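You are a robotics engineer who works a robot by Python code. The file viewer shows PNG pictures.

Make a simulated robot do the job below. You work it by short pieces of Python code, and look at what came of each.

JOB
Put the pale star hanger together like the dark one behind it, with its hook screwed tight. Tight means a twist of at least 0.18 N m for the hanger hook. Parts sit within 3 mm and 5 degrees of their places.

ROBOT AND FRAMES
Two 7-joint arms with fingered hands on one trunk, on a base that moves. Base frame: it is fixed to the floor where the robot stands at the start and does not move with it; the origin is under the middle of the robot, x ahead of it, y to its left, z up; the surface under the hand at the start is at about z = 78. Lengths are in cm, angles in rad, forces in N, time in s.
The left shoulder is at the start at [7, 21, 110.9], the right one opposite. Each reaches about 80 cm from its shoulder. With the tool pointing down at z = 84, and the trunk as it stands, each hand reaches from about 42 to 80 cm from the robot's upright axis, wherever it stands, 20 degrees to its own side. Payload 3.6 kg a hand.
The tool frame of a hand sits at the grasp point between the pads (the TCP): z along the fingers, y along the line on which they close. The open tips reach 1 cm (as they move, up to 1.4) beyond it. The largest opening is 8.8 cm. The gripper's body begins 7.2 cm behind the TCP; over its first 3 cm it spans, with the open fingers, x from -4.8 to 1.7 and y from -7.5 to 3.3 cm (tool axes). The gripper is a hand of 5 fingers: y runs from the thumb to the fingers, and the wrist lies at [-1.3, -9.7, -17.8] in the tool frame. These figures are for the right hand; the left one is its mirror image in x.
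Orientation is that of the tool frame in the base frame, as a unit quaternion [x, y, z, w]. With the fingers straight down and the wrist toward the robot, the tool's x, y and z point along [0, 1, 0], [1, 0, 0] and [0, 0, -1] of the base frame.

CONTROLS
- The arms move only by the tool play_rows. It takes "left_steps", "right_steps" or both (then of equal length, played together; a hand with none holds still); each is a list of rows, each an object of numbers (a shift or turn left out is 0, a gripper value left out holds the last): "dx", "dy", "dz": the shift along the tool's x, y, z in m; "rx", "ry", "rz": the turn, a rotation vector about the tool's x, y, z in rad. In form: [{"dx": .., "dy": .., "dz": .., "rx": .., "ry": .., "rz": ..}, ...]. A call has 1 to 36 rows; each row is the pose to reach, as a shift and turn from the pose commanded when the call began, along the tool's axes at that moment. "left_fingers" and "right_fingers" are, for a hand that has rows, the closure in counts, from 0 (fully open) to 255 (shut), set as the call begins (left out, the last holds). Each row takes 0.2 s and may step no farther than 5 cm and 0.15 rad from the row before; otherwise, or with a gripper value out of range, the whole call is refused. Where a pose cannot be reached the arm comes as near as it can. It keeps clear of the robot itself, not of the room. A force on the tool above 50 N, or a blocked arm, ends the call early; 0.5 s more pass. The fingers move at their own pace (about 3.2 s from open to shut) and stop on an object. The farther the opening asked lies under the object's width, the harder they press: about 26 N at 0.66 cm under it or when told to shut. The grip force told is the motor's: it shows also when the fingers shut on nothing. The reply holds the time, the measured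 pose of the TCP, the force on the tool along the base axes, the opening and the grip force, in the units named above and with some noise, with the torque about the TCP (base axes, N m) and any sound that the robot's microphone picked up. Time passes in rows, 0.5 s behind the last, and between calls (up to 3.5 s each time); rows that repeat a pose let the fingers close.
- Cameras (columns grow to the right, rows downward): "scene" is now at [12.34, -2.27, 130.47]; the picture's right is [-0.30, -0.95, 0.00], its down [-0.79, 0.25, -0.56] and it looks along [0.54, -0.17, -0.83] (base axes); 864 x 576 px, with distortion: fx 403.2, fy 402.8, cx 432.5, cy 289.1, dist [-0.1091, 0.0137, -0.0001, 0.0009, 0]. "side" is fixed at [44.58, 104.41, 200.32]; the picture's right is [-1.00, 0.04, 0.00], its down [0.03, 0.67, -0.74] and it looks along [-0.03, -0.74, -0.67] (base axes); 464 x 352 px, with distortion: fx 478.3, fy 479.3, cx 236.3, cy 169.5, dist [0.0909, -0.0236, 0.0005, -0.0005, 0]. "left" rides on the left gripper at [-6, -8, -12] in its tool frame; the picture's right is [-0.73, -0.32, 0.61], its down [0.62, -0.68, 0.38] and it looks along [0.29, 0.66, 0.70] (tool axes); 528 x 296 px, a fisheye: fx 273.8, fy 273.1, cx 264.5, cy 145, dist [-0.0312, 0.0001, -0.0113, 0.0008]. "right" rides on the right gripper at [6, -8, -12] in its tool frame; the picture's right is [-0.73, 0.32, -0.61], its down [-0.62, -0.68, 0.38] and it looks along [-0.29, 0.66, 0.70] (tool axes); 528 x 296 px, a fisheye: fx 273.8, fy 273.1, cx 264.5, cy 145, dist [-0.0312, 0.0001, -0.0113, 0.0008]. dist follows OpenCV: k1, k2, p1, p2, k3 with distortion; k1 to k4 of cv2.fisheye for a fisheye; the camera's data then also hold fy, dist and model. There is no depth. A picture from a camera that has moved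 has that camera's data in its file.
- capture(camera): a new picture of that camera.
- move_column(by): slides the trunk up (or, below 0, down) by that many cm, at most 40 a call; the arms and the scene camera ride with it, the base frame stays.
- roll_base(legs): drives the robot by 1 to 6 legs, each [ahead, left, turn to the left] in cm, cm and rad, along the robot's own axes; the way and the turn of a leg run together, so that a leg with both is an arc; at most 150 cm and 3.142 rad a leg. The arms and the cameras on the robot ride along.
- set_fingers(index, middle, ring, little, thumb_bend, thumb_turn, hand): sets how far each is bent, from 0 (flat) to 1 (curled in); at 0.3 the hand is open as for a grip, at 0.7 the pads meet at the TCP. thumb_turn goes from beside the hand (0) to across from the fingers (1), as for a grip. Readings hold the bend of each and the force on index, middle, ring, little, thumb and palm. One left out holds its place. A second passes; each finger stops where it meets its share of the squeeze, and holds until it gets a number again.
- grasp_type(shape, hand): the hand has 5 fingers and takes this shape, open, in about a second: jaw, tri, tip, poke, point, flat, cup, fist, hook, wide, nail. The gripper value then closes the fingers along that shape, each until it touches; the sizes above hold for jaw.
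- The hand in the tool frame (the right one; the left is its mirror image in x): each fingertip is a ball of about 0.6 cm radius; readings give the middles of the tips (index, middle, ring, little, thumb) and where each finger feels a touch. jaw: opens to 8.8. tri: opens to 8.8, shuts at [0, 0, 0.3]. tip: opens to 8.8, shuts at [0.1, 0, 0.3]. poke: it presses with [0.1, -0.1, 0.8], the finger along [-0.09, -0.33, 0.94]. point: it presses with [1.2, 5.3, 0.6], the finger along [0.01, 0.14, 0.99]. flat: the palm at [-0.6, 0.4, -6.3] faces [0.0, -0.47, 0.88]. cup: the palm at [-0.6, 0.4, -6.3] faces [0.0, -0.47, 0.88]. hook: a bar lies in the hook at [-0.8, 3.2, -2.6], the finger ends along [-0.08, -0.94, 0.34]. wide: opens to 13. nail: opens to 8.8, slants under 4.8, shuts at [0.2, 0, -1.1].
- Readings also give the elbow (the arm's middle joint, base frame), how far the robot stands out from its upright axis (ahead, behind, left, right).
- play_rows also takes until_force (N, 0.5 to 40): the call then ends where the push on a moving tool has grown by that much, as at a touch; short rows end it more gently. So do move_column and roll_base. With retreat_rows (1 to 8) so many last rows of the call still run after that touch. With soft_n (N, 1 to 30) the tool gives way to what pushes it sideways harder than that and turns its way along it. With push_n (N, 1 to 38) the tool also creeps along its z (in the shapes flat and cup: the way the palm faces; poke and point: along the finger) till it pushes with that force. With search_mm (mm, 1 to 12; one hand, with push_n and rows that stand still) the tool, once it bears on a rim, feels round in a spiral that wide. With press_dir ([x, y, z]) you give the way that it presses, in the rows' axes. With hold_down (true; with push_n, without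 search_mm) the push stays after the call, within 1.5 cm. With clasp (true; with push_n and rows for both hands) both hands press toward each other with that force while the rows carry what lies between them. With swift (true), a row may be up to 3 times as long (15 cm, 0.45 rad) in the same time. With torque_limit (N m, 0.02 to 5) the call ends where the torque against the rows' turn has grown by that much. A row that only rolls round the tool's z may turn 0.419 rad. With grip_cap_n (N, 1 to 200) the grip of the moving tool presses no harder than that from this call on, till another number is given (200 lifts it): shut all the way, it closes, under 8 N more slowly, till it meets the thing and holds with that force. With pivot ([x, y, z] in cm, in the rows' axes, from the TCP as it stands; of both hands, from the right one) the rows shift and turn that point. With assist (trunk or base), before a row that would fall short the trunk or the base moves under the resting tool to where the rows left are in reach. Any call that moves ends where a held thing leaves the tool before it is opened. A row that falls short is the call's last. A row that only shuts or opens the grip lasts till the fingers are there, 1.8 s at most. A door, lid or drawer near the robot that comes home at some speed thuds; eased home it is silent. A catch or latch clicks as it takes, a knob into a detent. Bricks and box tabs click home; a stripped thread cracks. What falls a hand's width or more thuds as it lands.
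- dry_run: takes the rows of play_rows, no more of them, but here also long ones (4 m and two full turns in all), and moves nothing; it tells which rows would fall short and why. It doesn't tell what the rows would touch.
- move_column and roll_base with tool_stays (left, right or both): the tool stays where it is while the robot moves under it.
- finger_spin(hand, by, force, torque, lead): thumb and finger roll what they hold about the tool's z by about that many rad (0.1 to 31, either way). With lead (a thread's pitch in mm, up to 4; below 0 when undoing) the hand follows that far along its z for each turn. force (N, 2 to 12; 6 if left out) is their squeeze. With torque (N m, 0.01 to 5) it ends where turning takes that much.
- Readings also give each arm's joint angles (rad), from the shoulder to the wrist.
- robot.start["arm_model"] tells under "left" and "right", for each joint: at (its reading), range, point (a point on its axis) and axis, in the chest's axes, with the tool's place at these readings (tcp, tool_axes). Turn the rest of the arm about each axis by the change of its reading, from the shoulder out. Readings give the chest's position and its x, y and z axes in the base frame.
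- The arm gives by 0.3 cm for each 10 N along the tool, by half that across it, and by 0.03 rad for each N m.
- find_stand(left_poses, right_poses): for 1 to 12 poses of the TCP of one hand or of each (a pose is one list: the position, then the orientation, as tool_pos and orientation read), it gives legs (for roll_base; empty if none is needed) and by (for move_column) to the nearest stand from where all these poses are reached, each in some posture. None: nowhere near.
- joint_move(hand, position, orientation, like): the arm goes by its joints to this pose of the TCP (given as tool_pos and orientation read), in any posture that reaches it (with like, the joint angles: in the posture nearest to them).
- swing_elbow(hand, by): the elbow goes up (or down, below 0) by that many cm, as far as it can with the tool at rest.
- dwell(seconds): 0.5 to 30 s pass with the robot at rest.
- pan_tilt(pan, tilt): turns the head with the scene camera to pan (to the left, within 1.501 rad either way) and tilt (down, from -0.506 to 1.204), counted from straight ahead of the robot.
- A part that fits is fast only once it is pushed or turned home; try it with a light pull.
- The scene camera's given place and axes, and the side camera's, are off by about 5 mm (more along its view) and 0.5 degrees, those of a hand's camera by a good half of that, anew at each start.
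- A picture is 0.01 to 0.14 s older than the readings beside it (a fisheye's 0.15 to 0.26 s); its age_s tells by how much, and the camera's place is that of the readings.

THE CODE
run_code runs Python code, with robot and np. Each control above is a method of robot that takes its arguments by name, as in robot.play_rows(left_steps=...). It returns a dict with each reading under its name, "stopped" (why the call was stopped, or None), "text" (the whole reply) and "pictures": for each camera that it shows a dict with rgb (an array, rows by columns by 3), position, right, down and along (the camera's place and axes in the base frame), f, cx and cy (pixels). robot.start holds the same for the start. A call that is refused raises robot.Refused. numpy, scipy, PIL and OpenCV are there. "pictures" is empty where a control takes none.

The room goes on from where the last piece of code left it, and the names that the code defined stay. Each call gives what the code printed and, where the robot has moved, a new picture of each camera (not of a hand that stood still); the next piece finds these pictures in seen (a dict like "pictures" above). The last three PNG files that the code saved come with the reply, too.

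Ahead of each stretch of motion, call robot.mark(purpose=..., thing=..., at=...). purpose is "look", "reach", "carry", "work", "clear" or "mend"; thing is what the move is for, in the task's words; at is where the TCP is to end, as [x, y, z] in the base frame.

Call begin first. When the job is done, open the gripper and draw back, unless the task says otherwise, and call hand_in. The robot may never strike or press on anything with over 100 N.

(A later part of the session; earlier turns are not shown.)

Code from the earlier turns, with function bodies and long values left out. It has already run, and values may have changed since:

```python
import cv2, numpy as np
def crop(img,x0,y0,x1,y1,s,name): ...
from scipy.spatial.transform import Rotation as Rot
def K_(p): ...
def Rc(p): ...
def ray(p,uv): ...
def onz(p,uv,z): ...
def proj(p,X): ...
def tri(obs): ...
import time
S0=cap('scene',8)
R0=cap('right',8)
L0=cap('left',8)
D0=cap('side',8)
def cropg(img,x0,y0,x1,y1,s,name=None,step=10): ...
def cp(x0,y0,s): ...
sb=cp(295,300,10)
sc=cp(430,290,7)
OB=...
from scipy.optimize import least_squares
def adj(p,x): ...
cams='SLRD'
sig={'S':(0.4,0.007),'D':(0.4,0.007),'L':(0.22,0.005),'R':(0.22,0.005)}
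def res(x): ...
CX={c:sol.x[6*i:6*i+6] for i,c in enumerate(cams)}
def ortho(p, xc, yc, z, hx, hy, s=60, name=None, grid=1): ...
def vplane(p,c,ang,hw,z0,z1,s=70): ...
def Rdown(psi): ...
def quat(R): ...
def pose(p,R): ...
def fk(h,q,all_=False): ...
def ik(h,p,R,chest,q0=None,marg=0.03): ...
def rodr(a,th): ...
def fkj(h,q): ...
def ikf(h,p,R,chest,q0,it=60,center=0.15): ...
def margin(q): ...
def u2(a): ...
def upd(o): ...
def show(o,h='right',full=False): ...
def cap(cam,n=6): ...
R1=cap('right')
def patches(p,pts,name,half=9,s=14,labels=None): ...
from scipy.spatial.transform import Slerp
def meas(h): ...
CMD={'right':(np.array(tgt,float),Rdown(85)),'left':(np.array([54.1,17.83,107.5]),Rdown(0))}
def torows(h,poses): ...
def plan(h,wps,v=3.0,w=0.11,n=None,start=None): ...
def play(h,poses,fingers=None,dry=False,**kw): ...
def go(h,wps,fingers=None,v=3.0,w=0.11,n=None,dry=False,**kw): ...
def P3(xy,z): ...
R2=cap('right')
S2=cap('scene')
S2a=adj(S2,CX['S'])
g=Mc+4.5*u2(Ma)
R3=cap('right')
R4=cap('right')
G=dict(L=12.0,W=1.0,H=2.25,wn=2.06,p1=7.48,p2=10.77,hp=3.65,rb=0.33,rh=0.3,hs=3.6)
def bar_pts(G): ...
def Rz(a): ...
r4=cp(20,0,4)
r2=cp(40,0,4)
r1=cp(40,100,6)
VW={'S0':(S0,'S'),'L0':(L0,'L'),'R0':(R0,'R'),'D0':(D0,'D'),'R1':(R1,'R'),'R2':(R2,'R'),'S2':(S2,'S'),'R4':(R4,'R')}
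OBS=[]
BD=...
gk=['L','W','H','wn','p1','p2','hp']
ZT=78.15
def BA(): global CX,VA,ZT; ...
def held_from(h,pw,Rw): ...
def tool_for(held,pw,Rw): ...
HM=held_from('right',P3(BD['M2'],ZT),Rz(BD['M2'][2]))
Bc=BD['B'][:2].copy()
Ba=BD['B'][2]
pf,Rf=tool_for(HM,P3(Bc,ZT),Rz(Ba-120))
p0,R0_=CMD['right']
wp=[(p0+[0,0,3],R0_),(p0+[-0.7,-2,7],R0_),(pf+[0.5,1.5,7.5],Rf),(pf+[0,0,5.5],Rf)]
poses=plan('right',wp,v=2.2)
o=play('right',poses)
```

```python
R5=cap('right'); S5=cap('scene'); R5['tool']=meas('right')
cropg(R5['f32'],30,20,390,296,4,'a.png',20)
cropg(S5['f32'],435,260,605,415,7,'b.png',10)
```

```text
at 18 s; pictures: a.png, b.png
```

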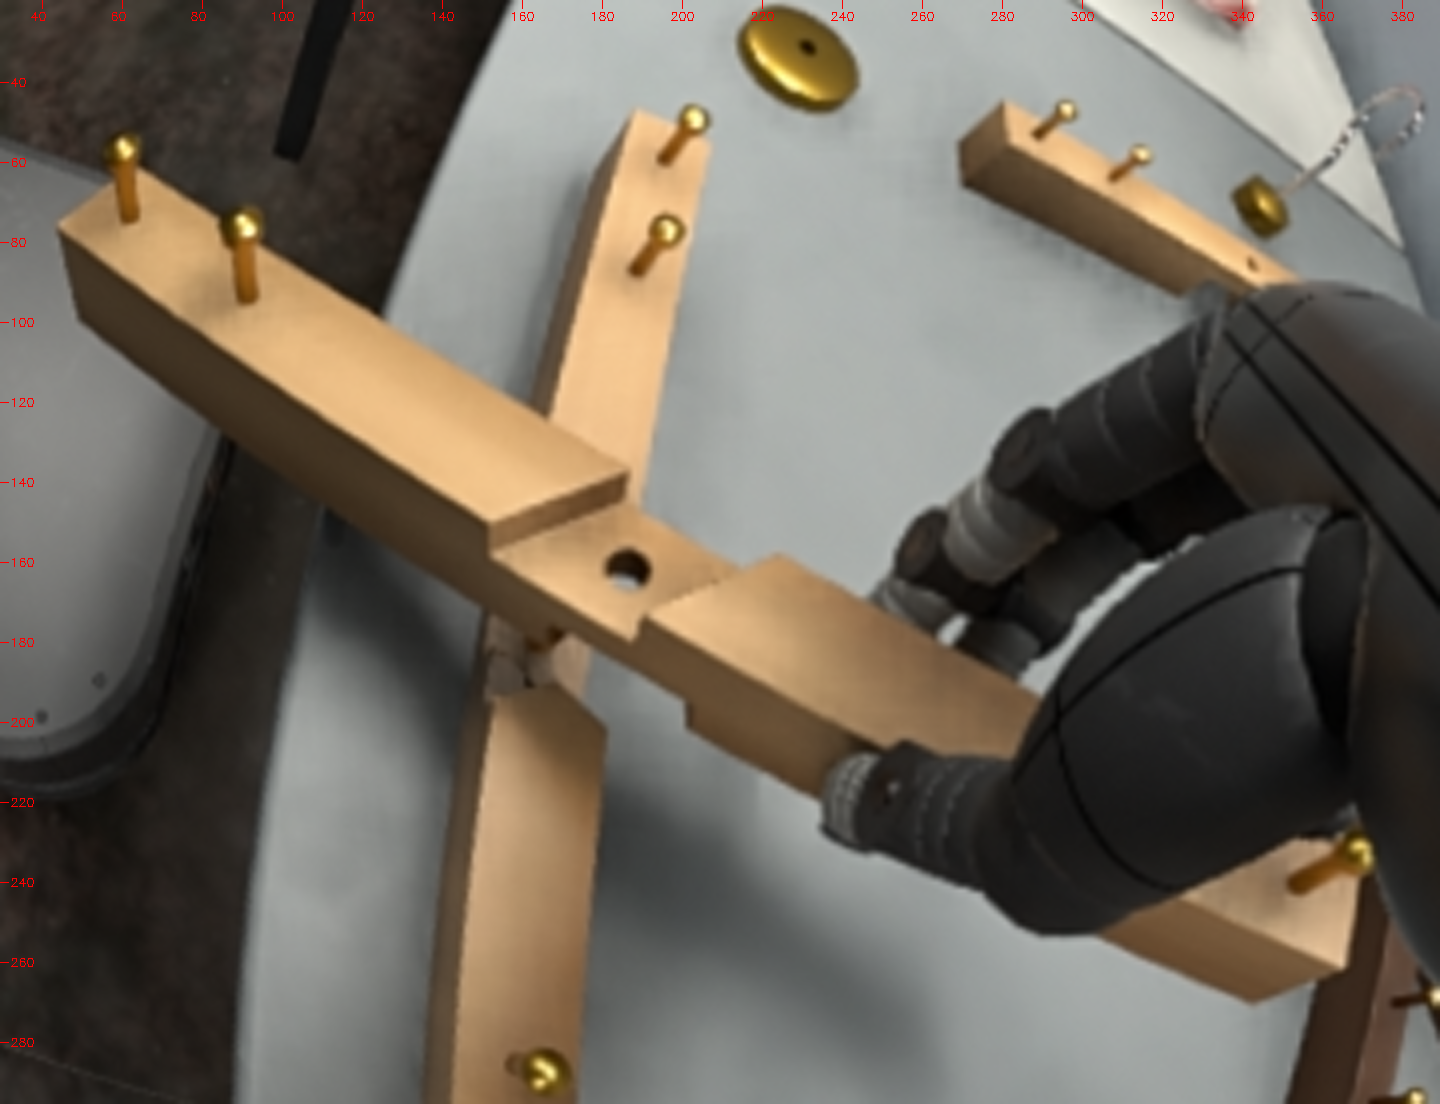

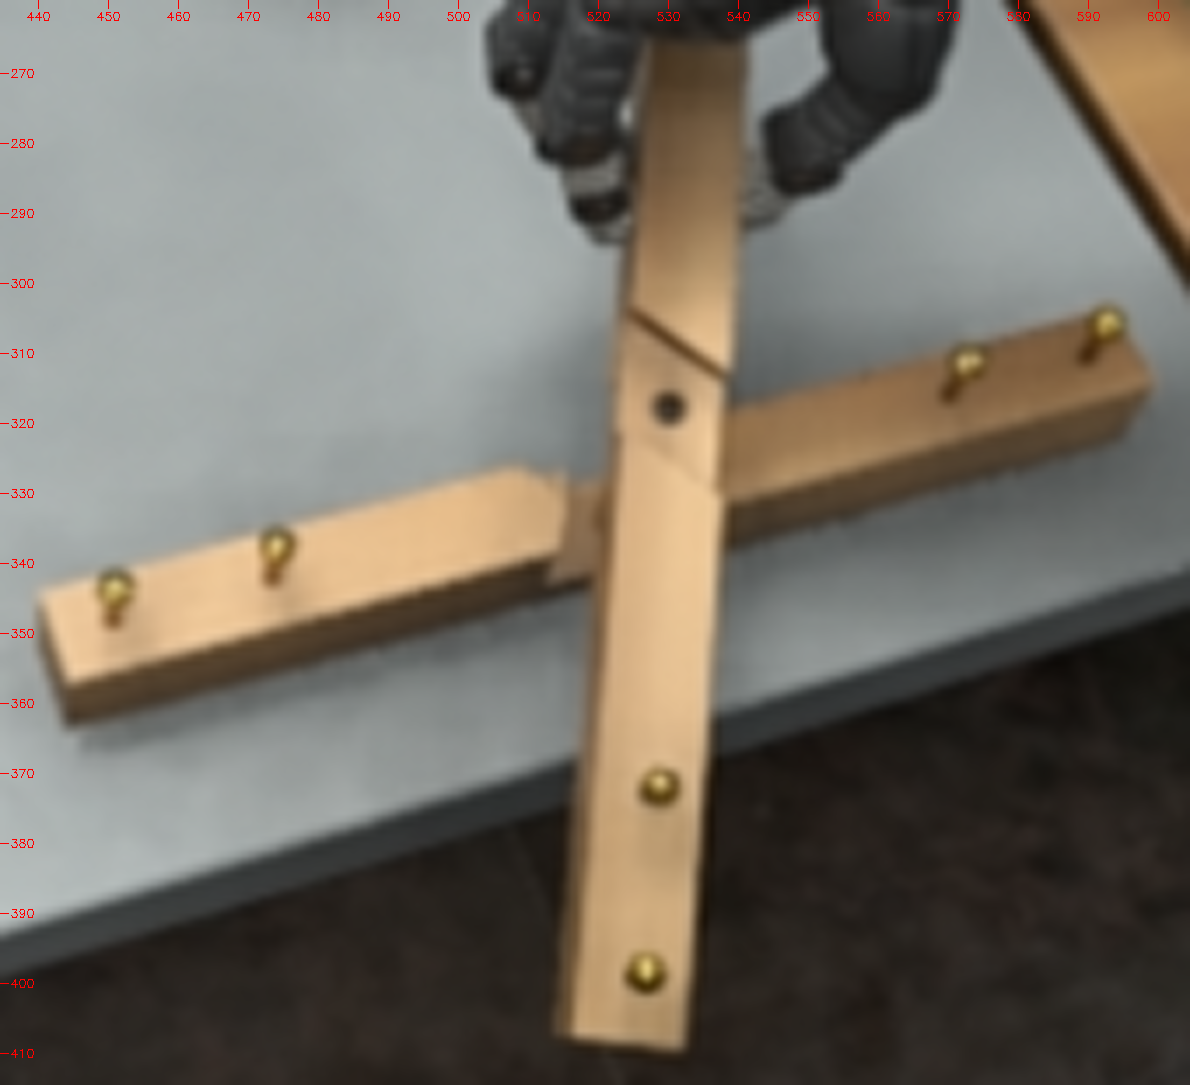

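```python
def Rypr(x): return Rot.from_euler('ZYX',x,degrees=True).as_matrix()
def bpose(x,zt):
    if len(x)==3: return np.array([x[0],x[1],zt]),rodr([0,0,1],np.radians(x[2]))
    return np.array(x[:3]),Rypr(x[3:])
def BA(verbose=True):
    global CX,ZT,VA
    vs=list(VW); bs=list(BD); ln=[len(BD[b]) for b in bs]; off=np.r_[0,np.cumsum(ln)]
    def unpack(x):
        cx={c:x[6*j:6*j+6] for j,c in enumerate(cams)}; i=24
        vx={v:x[i+6*j:i+6*j+6] for j,v in enumerate(vs)}; i+=6*len(vs)
        bx={b:x[i+off[j]:i+off[j+1]] for j,b in enumerate(bs)}; i+=off[-1]
        g_=dict(G); g_.update(zip(gk,x[i:i+len(gk)])); return cx,vx,bx,g_,x[-1]
    byv={v:[o_ for o_ in OBS if o_[0]==v] for v in vs}
    def f(x):
        cx,vx,bx,g_,zt=unpack(x); bp=bar_pts(g_); out=[]; PB={b:bpose(bx[b],zt) for b in bs}
        for v in vs:
            c=adj(VW[v][0],cx[VW[v][1]]+vx[v])
            X=[PB[b][1]@bp[n]+PB[b][0] for _,b,n,uv in byv[v]]
            sg=np.array([0.25 if o_[2] in ('1','2','3','4','h','ht') else 0.5 for o_ in byv[v]])[:,None]
            out+=list(((proj(c,X)-[o_[3] for o_ in byv[v]])/sg).ravel())
        for v in vs: out+=list(vx[v][:3]/0.04)+list(vx[v][3:]/0.0015)
        for c in cams: out+=list(cx[c][:3]/sig[c][0])+list(cx[c][3:]/sig[c][1])
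        return np.array(out)
    x0=np.r_[np.concatenate([CX[c] for c in cams]),np.zeros(6*len(vs)),np.concatenate([BD[b] for b in bs]),[G[k] for k in gk],ZT]
    s=least_squares(f,x0,loss='soft_l1',f_scale=2,x_scale='jac')
    cx,vx,bx,g_,zt=unpack(s.x); CX=cx; ZT=zt; G.update(g_); BD.update(bx)
    VA={v:adj(VW[v][0],cx[VW[v][1]]+vx[v]) for v in vs}
    allo=[o_ for v in vs for o_ in byv[v]]; rr=np.linalg.norm(s.fun[:2*len(allo)].reshape(-1,2),axis=1)
    print('cost',round(s.cost,1),'zt',round(zt,3),[(allo[i][:3],round(rr[i],1)) for i in np.argsort(-rr)[:4]]); print({k:round(float(v),3) for k,v in G.items()})
    for c in 'SR': print(c,cx[c][:3],cx[c][3:]*1000)
    for b in bs: print(b,bx[b])
    for v in vs[-2:]: print(v,vx[v][:3],vx[v][3:]*1000)
def add(v,b,d):
    for n,uv in d.items(): OBS.append((v,b,n,tuple(uv)))
r5=cp(30,20,4); s5=cp(435,260,7)
VW['R5']=(R5,'R'); VW['S5']=(S5,'S')
add('R5','M3',{'4':r5(122,151),'3':r5(242,226),'1':r5(1358,854),'h':r5(628,569),'nrt':r5(57,226),'nrb':r5(79,321),'Nnrt':r5(490,524),'Nnlt':r5(630,471),'Nnrf':r5(490,553),'Nfrf':r5(634,641),'Nfrt':r5(640,612),'Nflt':r5(779,552),'Ufrb':r5(686,728),'frt':r5(1346,968),'frb':r5(1255,1004)})
add('R5','B',{'1':r5(693,119),'2':r5(666,231),'3':r5(546,1072),'flt':r5(637,108)})
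add('R5','T',{'4':r5(1066,111),'3':r5(1140,155),'ht':r5(1252,264)})
add('S5','M3',{'4':s5(646,972),'3':s5(660,787),'h':s5(669,408),'nrt':s5(686,1051)})
add('S5','B',{'1':s5(115,587),'2':s5(277,545),'3':s5(967,361),'4':s5(1108,324)})
BD['M3']=np.array([34.4,-23.1,83.3,-28,5,0.])
t=time.time();BA();print(time.time()-t)
```

```text
cost 64.8 zt 78.026 [(('R2', 'M1', 'Ufrb'), np.float64(3.9)), (('R4', 'M2', '3'), np.float64(2.3)), (('R4', 'M2', 'h'), np.float64(2.2)), (('S5', 'M3', 'nrt'), np.float64(2.2))]
{'L': 11.981, 'W': 0.974, 'H': 2.329, 'wn': 2.1, 'p1': 7.495, 'p2': 10.789, 'hp': 3.803, 'rb': 0.33, 'rh': 0.3, 'hs': 3.6}
S [ 0.163 -0.368 -0.12 ] [ 6.113 -2.195  7.459]
R [-0.156 -0.038  0.086] [ 2.82   2.727 -1.929]
T [56.841 -3.601  3.024]
M0 [44.743  4.275  3.034]
M1 [44.151  7.227  2.246]
M2 [44.293  7.545 -4.423]
B [ 34.383 -23.139  88.822]
Sa [ 62.249 -23.081  61.672]
Sb [ 62.246 -23.067   1.711]
Sc [ 62.259 -23.092 -58.318]
M3 [ 34.684 -23.745  82.057 -25.464 -18.084  -1.205]
R5 [ 0.019 -0.009  0.012] [ 0.247 -0.195 -1.78 ]
S5 [-0.006  0.009  0.004] [0.095 0.191 0.054]
2.078260660171509
at 18 s; pictures: none, as the robot has not moved
```

```python
Bc=BD['B'][:2].copy(); Ba=BD['B'][2]
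HM=held_from('right',*bpose(BD['M3'],ZT)); print(HM)
p1,R1_=tool_for(HM,P3(Bc,81.85),Rz(Ba-120)); print(p1,R1_)
poses=plan('right',[(p1,R1_)],v=1,w=0.07)
play('right',poses+[(p1-[0,0,3.8],R1_)],dry=True)
o=play('right',poses); show(o)
R6=cap('right'); S6=cap('scene'); R6['tool']=meas('right')
cropg(R6['f32'],30,20,390,296,4,'a.png',20)
cropg(S6['f32'],435,260,605,415,7,'b.png',10)
```

```text
(array([ 3.893, -0.058,  3.084]), array([[-0.95 , -0.03 ,  0.31 ],
       [-0.022,  0.999,  0.03 ],
       [-0.311,  0.022, -0.95 ]]))
[ 38.423 -25.459  83.575] [[-0.828  0.499 -0.255]
 [ 0.466  0.866  0.18 ]
 [ 0.31   0.03  -0.95 ]]
every row is in reach
right fingertips at the last pose, as now bent (base frame): [[38.1, -24.2, 79.7], [39.4, -24.9, 79.3], [41.5, -27.8, 84.4], [42.2, -28.4, 84.4], [37.5, -26.8, 79.6]]
rows 6 err [-0.033  0.119  0.035] [-0.021 -0.09  -0.046]
t 19.8 stopped: None
  tool_pos [38.39, -25.34, 83.61]
  orientation [0.253, 0.954, 0.055, -0.147]
  contact_force [0.6, 0.3, -0.3]
  moment [0.0, -0.02, 0.01]
  width 0.85
  gripper_force 26.0
  bend [0.65, 0.67, 1.0, 1.0, 0.6, 1.0]
  finger forces [13.5, 12.3, 0.1, 0.0, 27.1, 0.1]
  fingertips [[0.81, 1.03, 0.38], [-0.68, 0.98, 0.27], [-2.2, -0.38, -5.61], [-3.12, -0.48, -5.93], [0.14, -1.63, 0.2]]
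  joint angles [1.318, 1.415, -1.653, 1.99, 2.096, -0.864, -0.696]
  chest [0.29, -0.16, 110.76]
  * right_touch [[0.79, 0.65, 0.41], [-0.7, 0.67, 0.29], None, None, [0.0, -1.24, 0.09]]
  * right joints allow a turn about the tool's z of [1.571, -1.222]
at 20 s; pictures: scene, right, side, a.png, b.png
```

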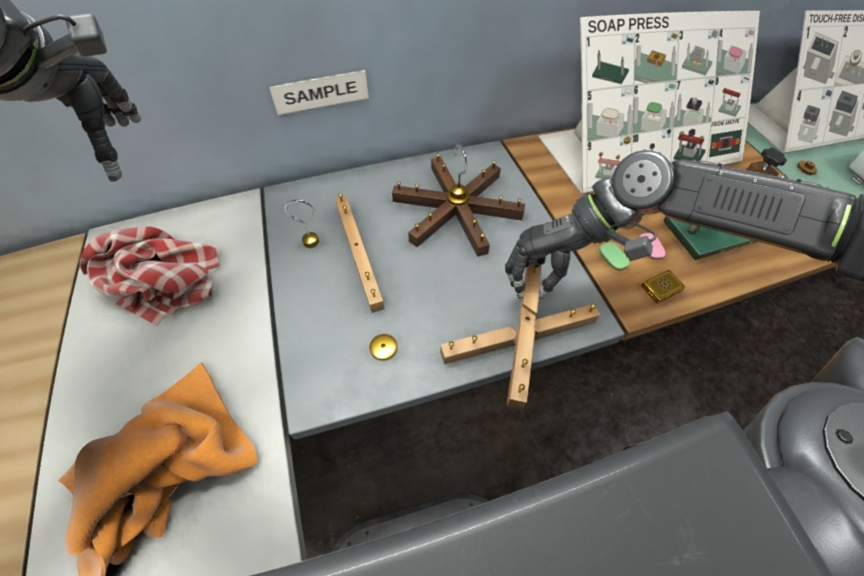

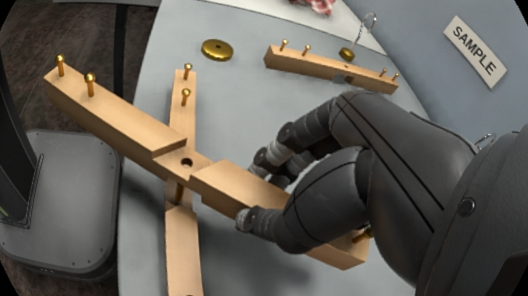

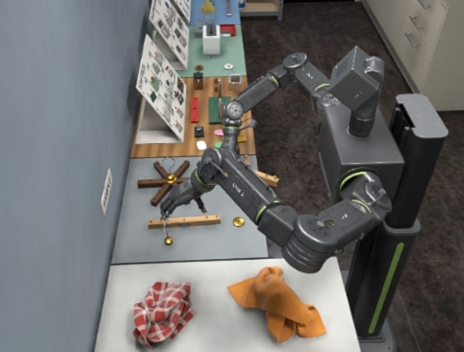

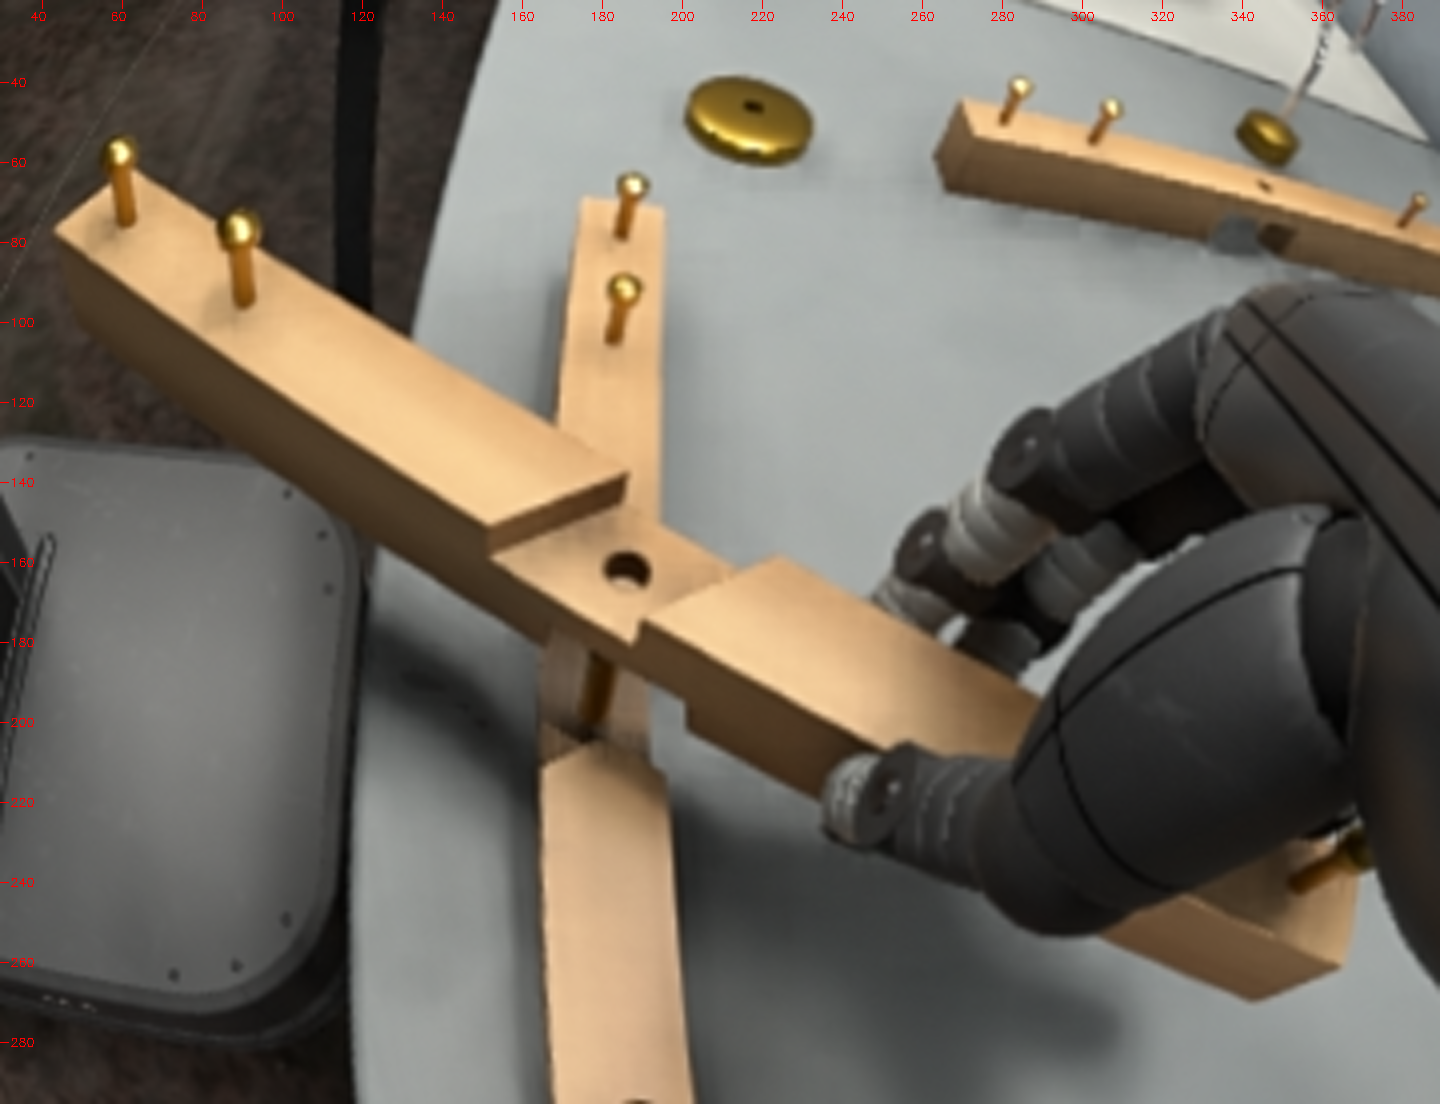

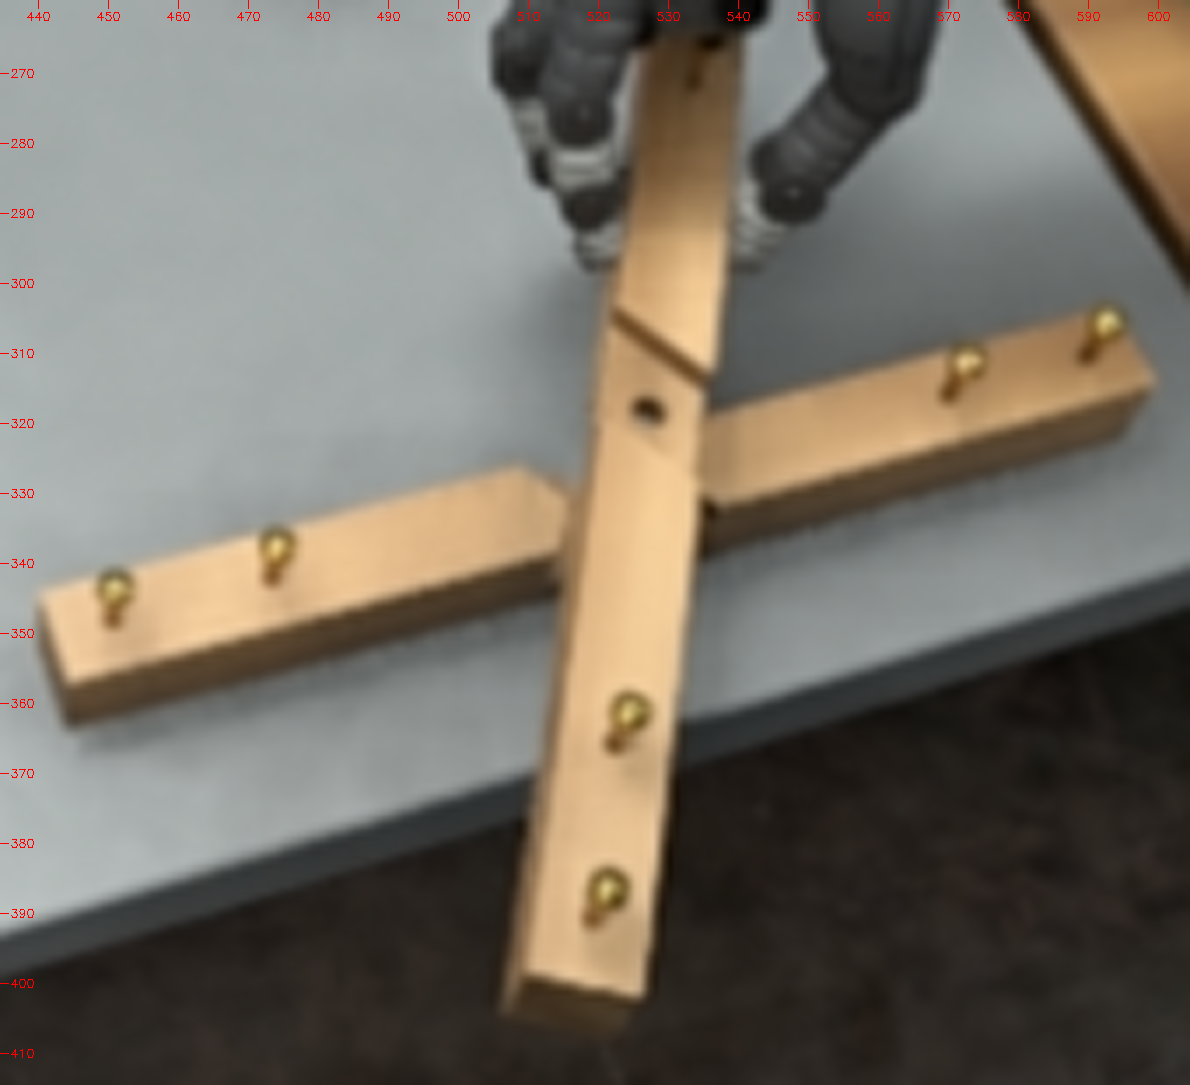

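```python
VW['R6']=(R6,'R'); VW['S6']=(S6,'S')
add('R6','M4',{'4':r5(119,154),'3':r5(239,229),'h':r5(627,571),'nrt':r5(54,230),'Nnrt':r5(490,527),'Nnlt':r5(629,473),'Nnrf':r5(490,556),'Nfrf':r5(634,644),'Nfrt':r5(640,615),'Nflt':r5(779,554),'Ufrb':r5(686,729),'frt':r5(1343,966),'frb':r5(1254,1002)})
add('R6','B',{'1':r5(632,187),'2':r5(624,289),'flt':r5(581,197),'frt':r5(665,207)})
add('R6','T',{'4':r5(1019,88),'3':r5(1111,110),'ht':r5(1265,186),'2':r5(1419,202)})
add('S6','M4',{'4':s5(608,889),'3':s5(630,712),'h':s5(648,411),'nrt':s5(645,997)})
add('S6','B',{'1':s5(115,587),'2':s5(277,545),'3':s5(967,360),'4':s5(1108,323)})
BD['M4']=np.array([34.4,-23.1,81.85,-31,0,0.])
BA()
print('disc hole',tri([(VA['R6'],r5(753,106)),(VA['R5'],r5(808,47)),(VA['S0'],sb(884,457)),(VA['R1'],(72.0,209.6))]))
```

```text
cost 79.7 zt 77.978 [(('R2', 'M1', 'Ufrb'), np.float64(3.9)), (('R4', 'M2', 'h'), np.float64(2.3)), (('R4', 'M2', '3'), np.float64(2.2)), (('S5', 'M3', 'nrt'), np.float64(2.1))]
{'L': 11.995, 'W': 0.977, 'H': 2.328, 'wn': 2.1, 'p1': 7.502, 'p2': 10.799, 'hp': 3.801, 'rb': 0.33, 'rh': 0.3, 'hs': 3.6}
S [ 0.134 -0.327 -0.09 ] [ 6.017 -2.54   8.348]
R [-0.196 -0.011  0.095] [ 1.399  1.98  -1.561]
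T [56.831 -3.581  3.076]
M0 [44.72   4.29   3.077]
M1 [44.133  7.236  2.298]
M2 [44.281  7.543 -4.377]
B [ 34.385 -23.144  88.877]
Sa [ 62.262 -23.066  61.72 ]
Sb [ 62.26  -23.052   1.749]
Sc [ 62.273 -23.077 -58.259]
M3 [ 34.687 -23.75   82.003 -25.413 -18.089  -1.202]
M4 [ 34.402 -23.153  81.834 -30.638   0.08   -0.261]
R6 [ 0.006 -0.011 -0.02 ] [-1.32  -1.746 -0.002]
S6 [-0.006 -0.005  0.015] [ 0.033  0.027 -0.099]
disc hole (array([38.574, -3.603, 78.783]), array([0.03, 0.02, 0.02, 0.02]))
at 20 s; pictures: none, as the robot has not moved
```

```python
def moved(h,cur,new):
    # rigid motion taking object pose cur to new, applied to the commanded tool pose
    D=new[1]@cur[1].T; p,R=CMD[h]; return new[0]+D@(p-cur[0]),D@R
Bc=BD['B'][:2].copy(); Ba=BD['B'][2]
cur=bpose(BD['M4'],ZT)
poses=[moved('right',cur,(P3(Bc,z),Rz(Ba-120))) for z in np.linspace(81.4,ZT-0.1,9)]
o=play('right',poses,until_force=5); show(o); print(o['text'][:300])
R7=cap('right'); S7=cap('scene'); R7['tool']=meas('right')
cropg(R7['f32'],30,20,390,296,4,'a.png',20)
cropg(S7['f32'],435,260,605,415,7,'b.png',10)
```

```text
rows 9 err [0.009 0.029 0.164] [-0.172  0.133 -0.155]
t 22.2 stopped: None
  tool_pos [38.39, -25.46, 79.79]
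  orientation [0.258, 0.953, 0.056, -0.147]
  contact_force [-0.2, -0.1, 0.7]
  moment [-0.02, -0.09, 0.0]
  width 0.85
  gripper_force 25.8
  bend [0.65, 0.67, 1.0, 1.0, 0.6, 1.0]
  finger forces [13.4, 12.2, 4.8, 0.1, 27.1, 0.0]
  fingertips [[0.81, 1.03, 0.38], [-0.68, 0.98, 0.27], [-2.2, -0.38, -5.61], [-3.12, -0.48, -5.93], [0.14, -1.63, 0.2]]
  joint angles [1.257, 1.374, -1.709, 1.932, 2.105, -0.775, -0.778]
  chest [0.21, -0.09, 110.85]
  * right_touch [[0.76, 0.68, 0.33], [-0.7, 0.67, 0.26], [-2.29, -0.3, -3.61], None, [0.06, -1.32, 0.15]]
  * right joints allow a turn about the tool's z of [3.142, -1.396]
time: 22.2
left_tool_pos: [53.85, 17.76, 107.5]
left_orientation: [0.707, 0.708, 0.0, -0.002]
left_contact_force: [-0.7, -0.4, -0.4]
left_moment: [-0.04, -0.02, 0.0]
left_width: 8.77
left_gripper_force: 0.0
left_shape: jaw
left_bend: [0.3, 0.3, 0.3, 0.3, 0.3, 0.97]
left_finger forces: [0.1, 0.0, 0.1
at 22 s; pictures: scene, right, side, a.png, b.png
```

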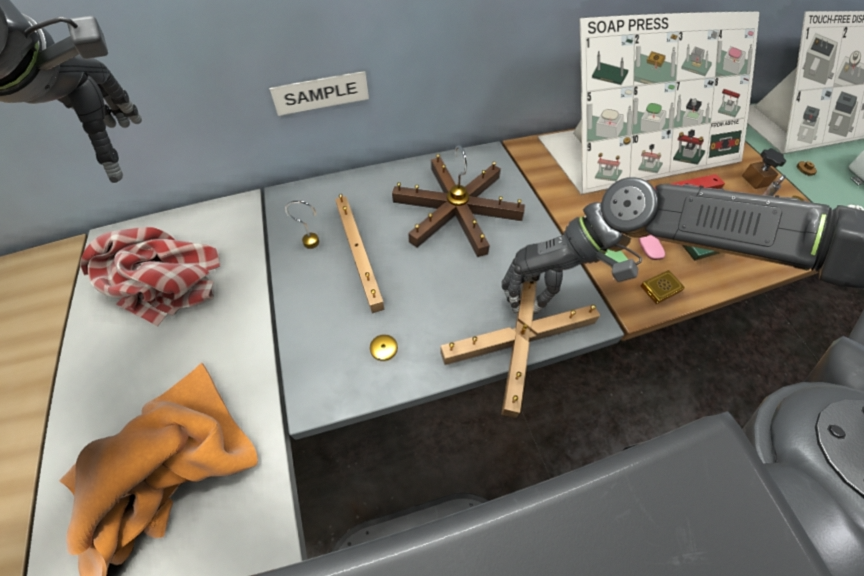

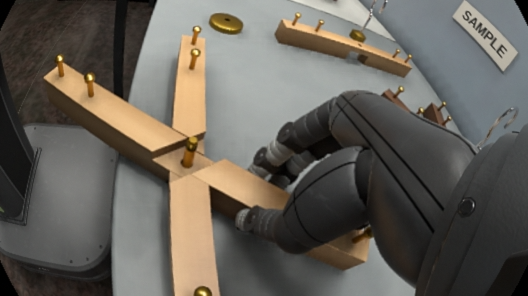

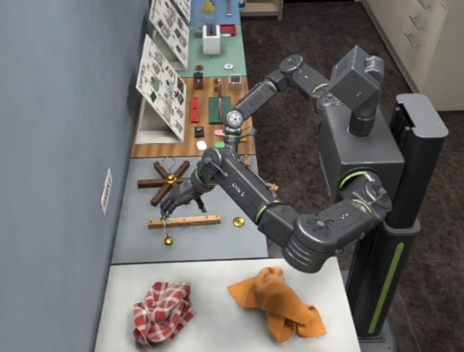

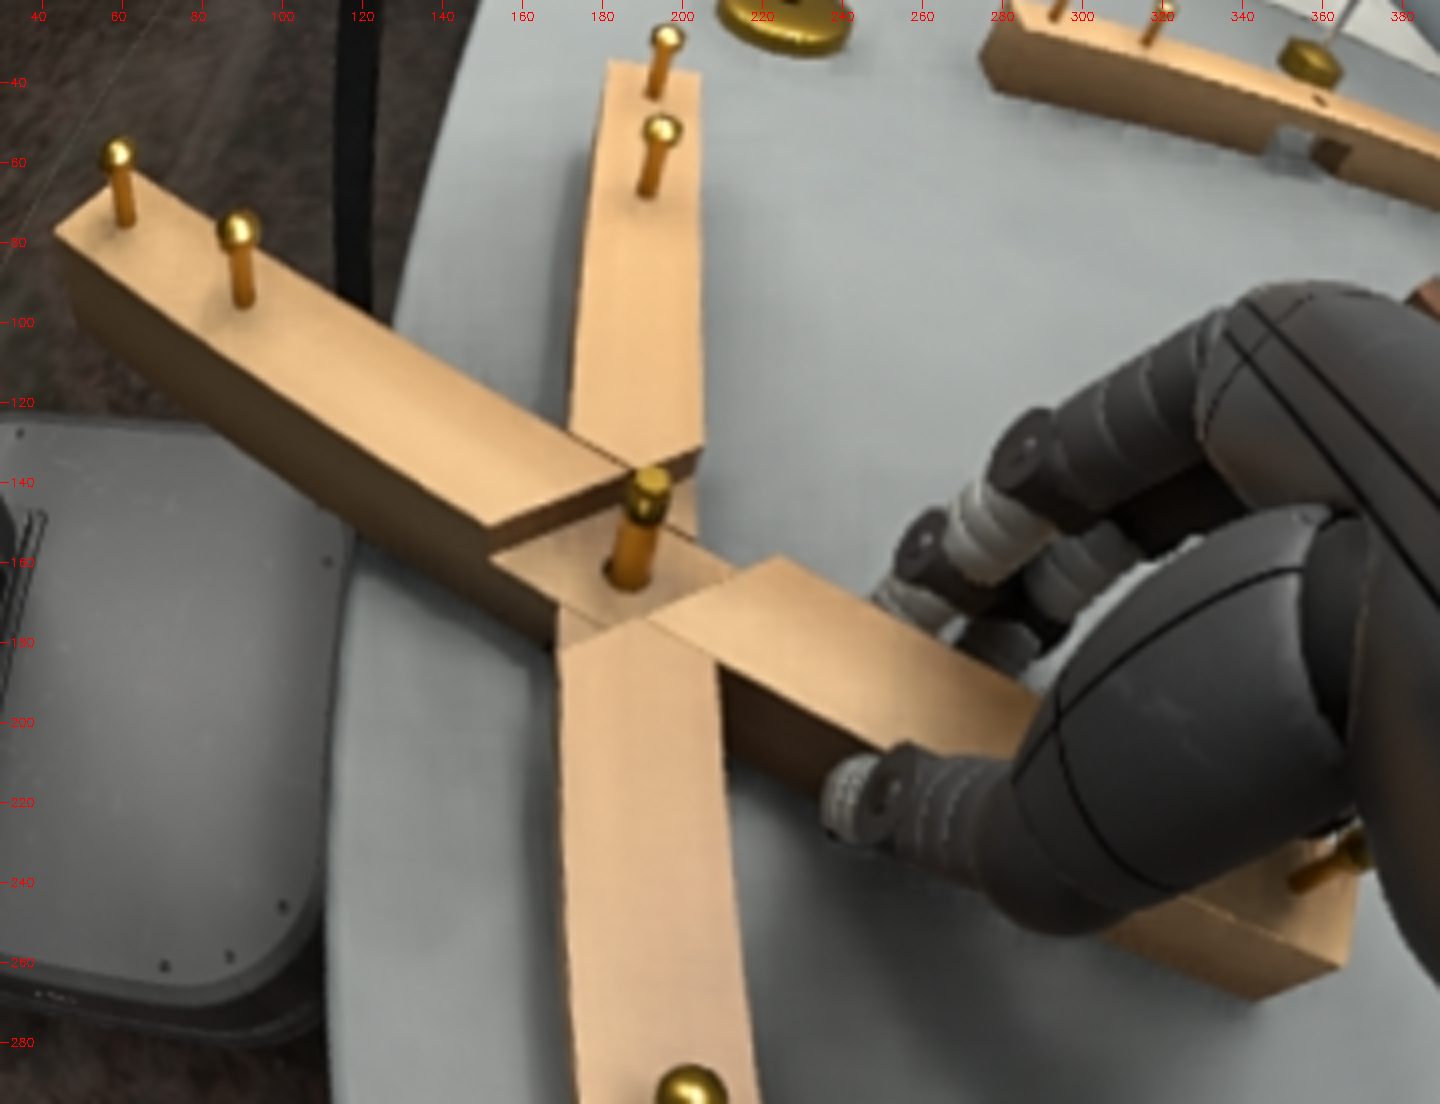

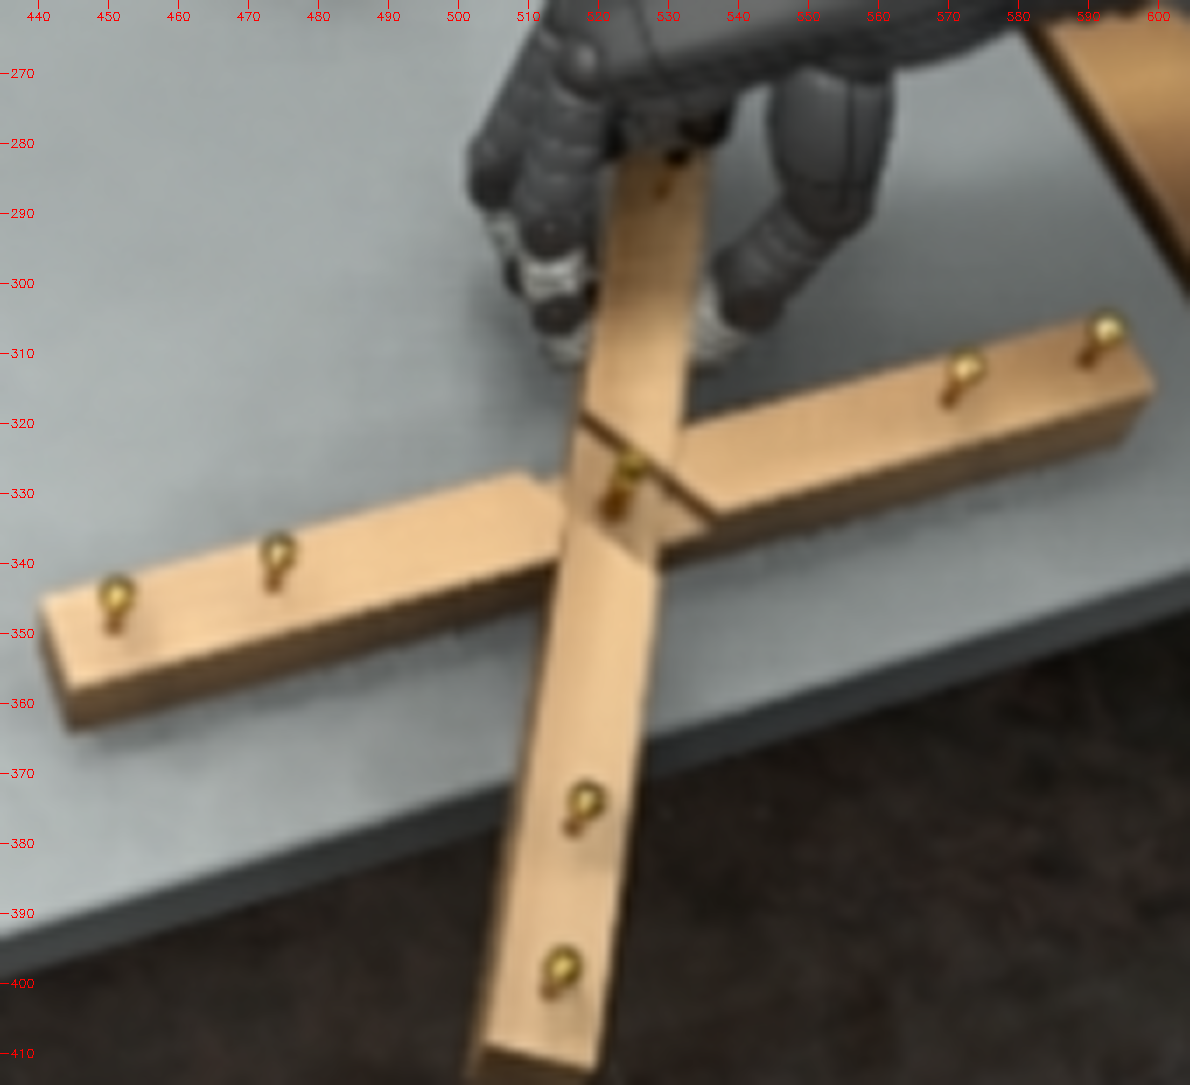

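```python
Tc=BD['T'][:2].copy(); Ta=BD['T'][2]
p0,R0_=CMD['right']
robot.mark(purpose='clear',thing='middle bar of the pale hanger',at=[float(v) for v in p0+[0,0,5]])
o=play('right',[CMD['right']],fingers=135); show(o)
robot.mark(purpose='reach',thing='top bar of the pale hanger',at=[float(Tc[0]),float(Tc[1]),80.15])
Rg=Rdown(Ta+90)
wp=[(p0+[0,0,4],R0_),(p0+[3,4,8.5],Rdown(70)@Rot.from_euler('y',8,degrees=True).as_matrix()),(P3(Tc-[1,1],87.5),Rg),(P3(Tc,83.5),Rg)]
print(wp[1][1])
wp[1]=(wp[1][0],Slerp([0,1],Rot.from_matrix([R0_,Rg]))(0.25).as_matrix())
poses=plan('right',wp,v=2.8)
d_=play('right',poses+[(P3(Tc,80.1),Rg),(P3(Tc,86),Rg),(P3(Bc,87),Rdown(Ba+30)),(P3(Bc,81),Rdown(Ba+30))],dry=True)
if d_['text'].startswith('every'):
    o=play('right',poses); show(o)
```

```text
rows 1 err [ 0.129 -0.051 -0.016] [-0.235  0.265 -0.022]
t 24.0 stopped: None
  tool_pos [38.51, -25.54, 79.61]
  orientation [0.257, 0.953, 0.055, -0.148]
  contact_force [0.2, 0.8, 0.0]
  moment [0.0, -0.01, 0.03]
  width 4.15
  gripper_force 0.0
  bend [0.51, 0.52, 0.93, 0.97, 0.51, 1.0]
  finger forces [0.0, 0.0, 0.2, 0.0, 0.0, 0.0]
  fingertips [[0.69, 2.73, 0.29], [-0.69, 2.53, 0.34], [-2.13, -0.6, -4.32], [-3.07, -0.74, -5.19], [-0.04, -2.82, 0.31]]
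  joint angles [1.257, 1.374, -1.71, 1.932, 2.105, -0.777, -0.78]
  chest [0.24, -0.11, 110.85]
  * left_mean force [-0.05, 0.11, 0.09]
  * right_mean force [0.24, 0.09, 1.4]
  * right joints allow a turn about the tool's z of [3.142, -1.396]
[[-0.931  0.342 -0.131]
 [ 0.339  0.94   0.048]
 [ 0.139  0.    -0.99 ]]
every row is in reach
right fingertips at the last pose, as now bent (base frame): [[32.5, -21.1, 80.7], [33.7, -20.5, 80.7], [36.5, -22.7, 85.3], [37.4, -22.3, 86.2], [35.7, -25.6, 80.7]]
rows 16 err [-0.041  0.191  0.08 ] [-0.347  0.105 -0.097]
t 28.2 stopped: None
  tool_pos [56.79, -3.39, 83.58]
  orientation [-0.026, 1.0, -0.003, -0.001]
  contact_force [0.0, 0.8, -0.2]
  moment [-0.01, 0.01, 0.02]
  width 4.15
  gripper_force 0.0
  bend [0.51, 0.52, 0.95, 0.97, 0.51, 1.0]
  finger forces [0.0, 0.0, 0.1, 0.1, 0.0, 0.1]
  fingertips [[0.69, 2.73, 0.29], [-0.69, 2.53, 0.34], [-2.0, -0.62, -4.66], [-3.07, -0.74, -5.19], [-0.04, -2.82, 0.31]]
  joint angles [1.414, 0.429, -1.607, 1.196, 2.021, -1.037, -1.04]
  chest [0.38, 0.01, 110.72]
  * right joints allow a turn about the tool's z of [2.967, -0.524]
at 28 s; pictures: scene, right, side
```

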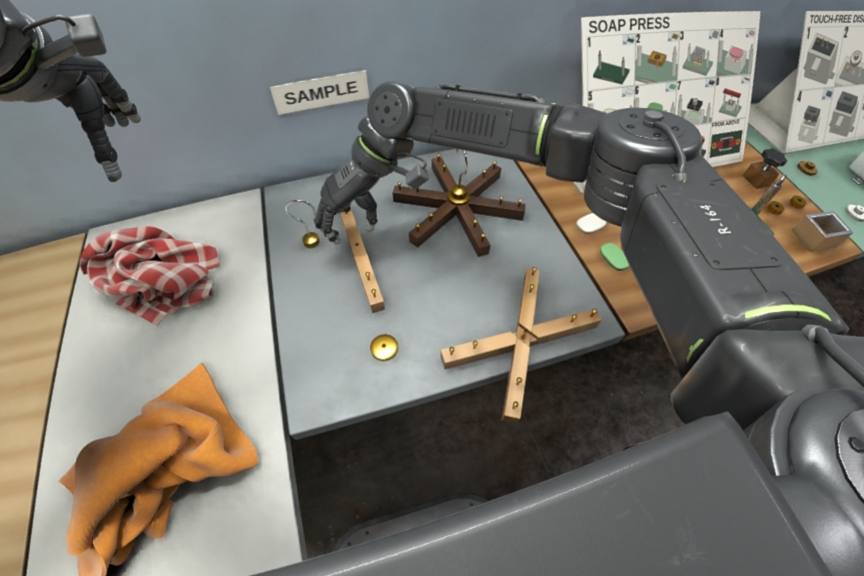

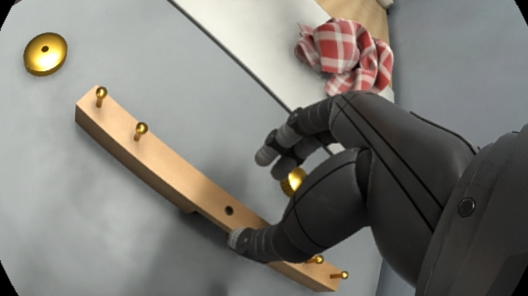

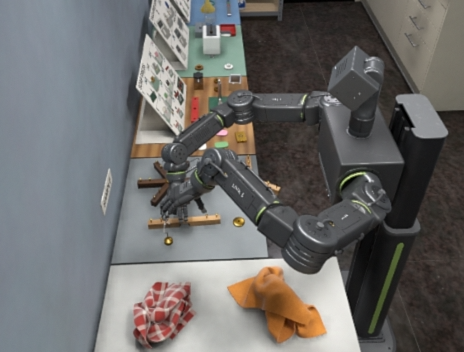

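```python
R8=cap('right'); S8=cap('scene'); R8['tool']=meas('right')
cropg(R8['f32'],10,20,370,296,4,'a.png',20)
cropg(S8['f32'],435,260,610,425,7,'b.png',10)
```

```text
at 28 s; pictures: a.png, b.png
```

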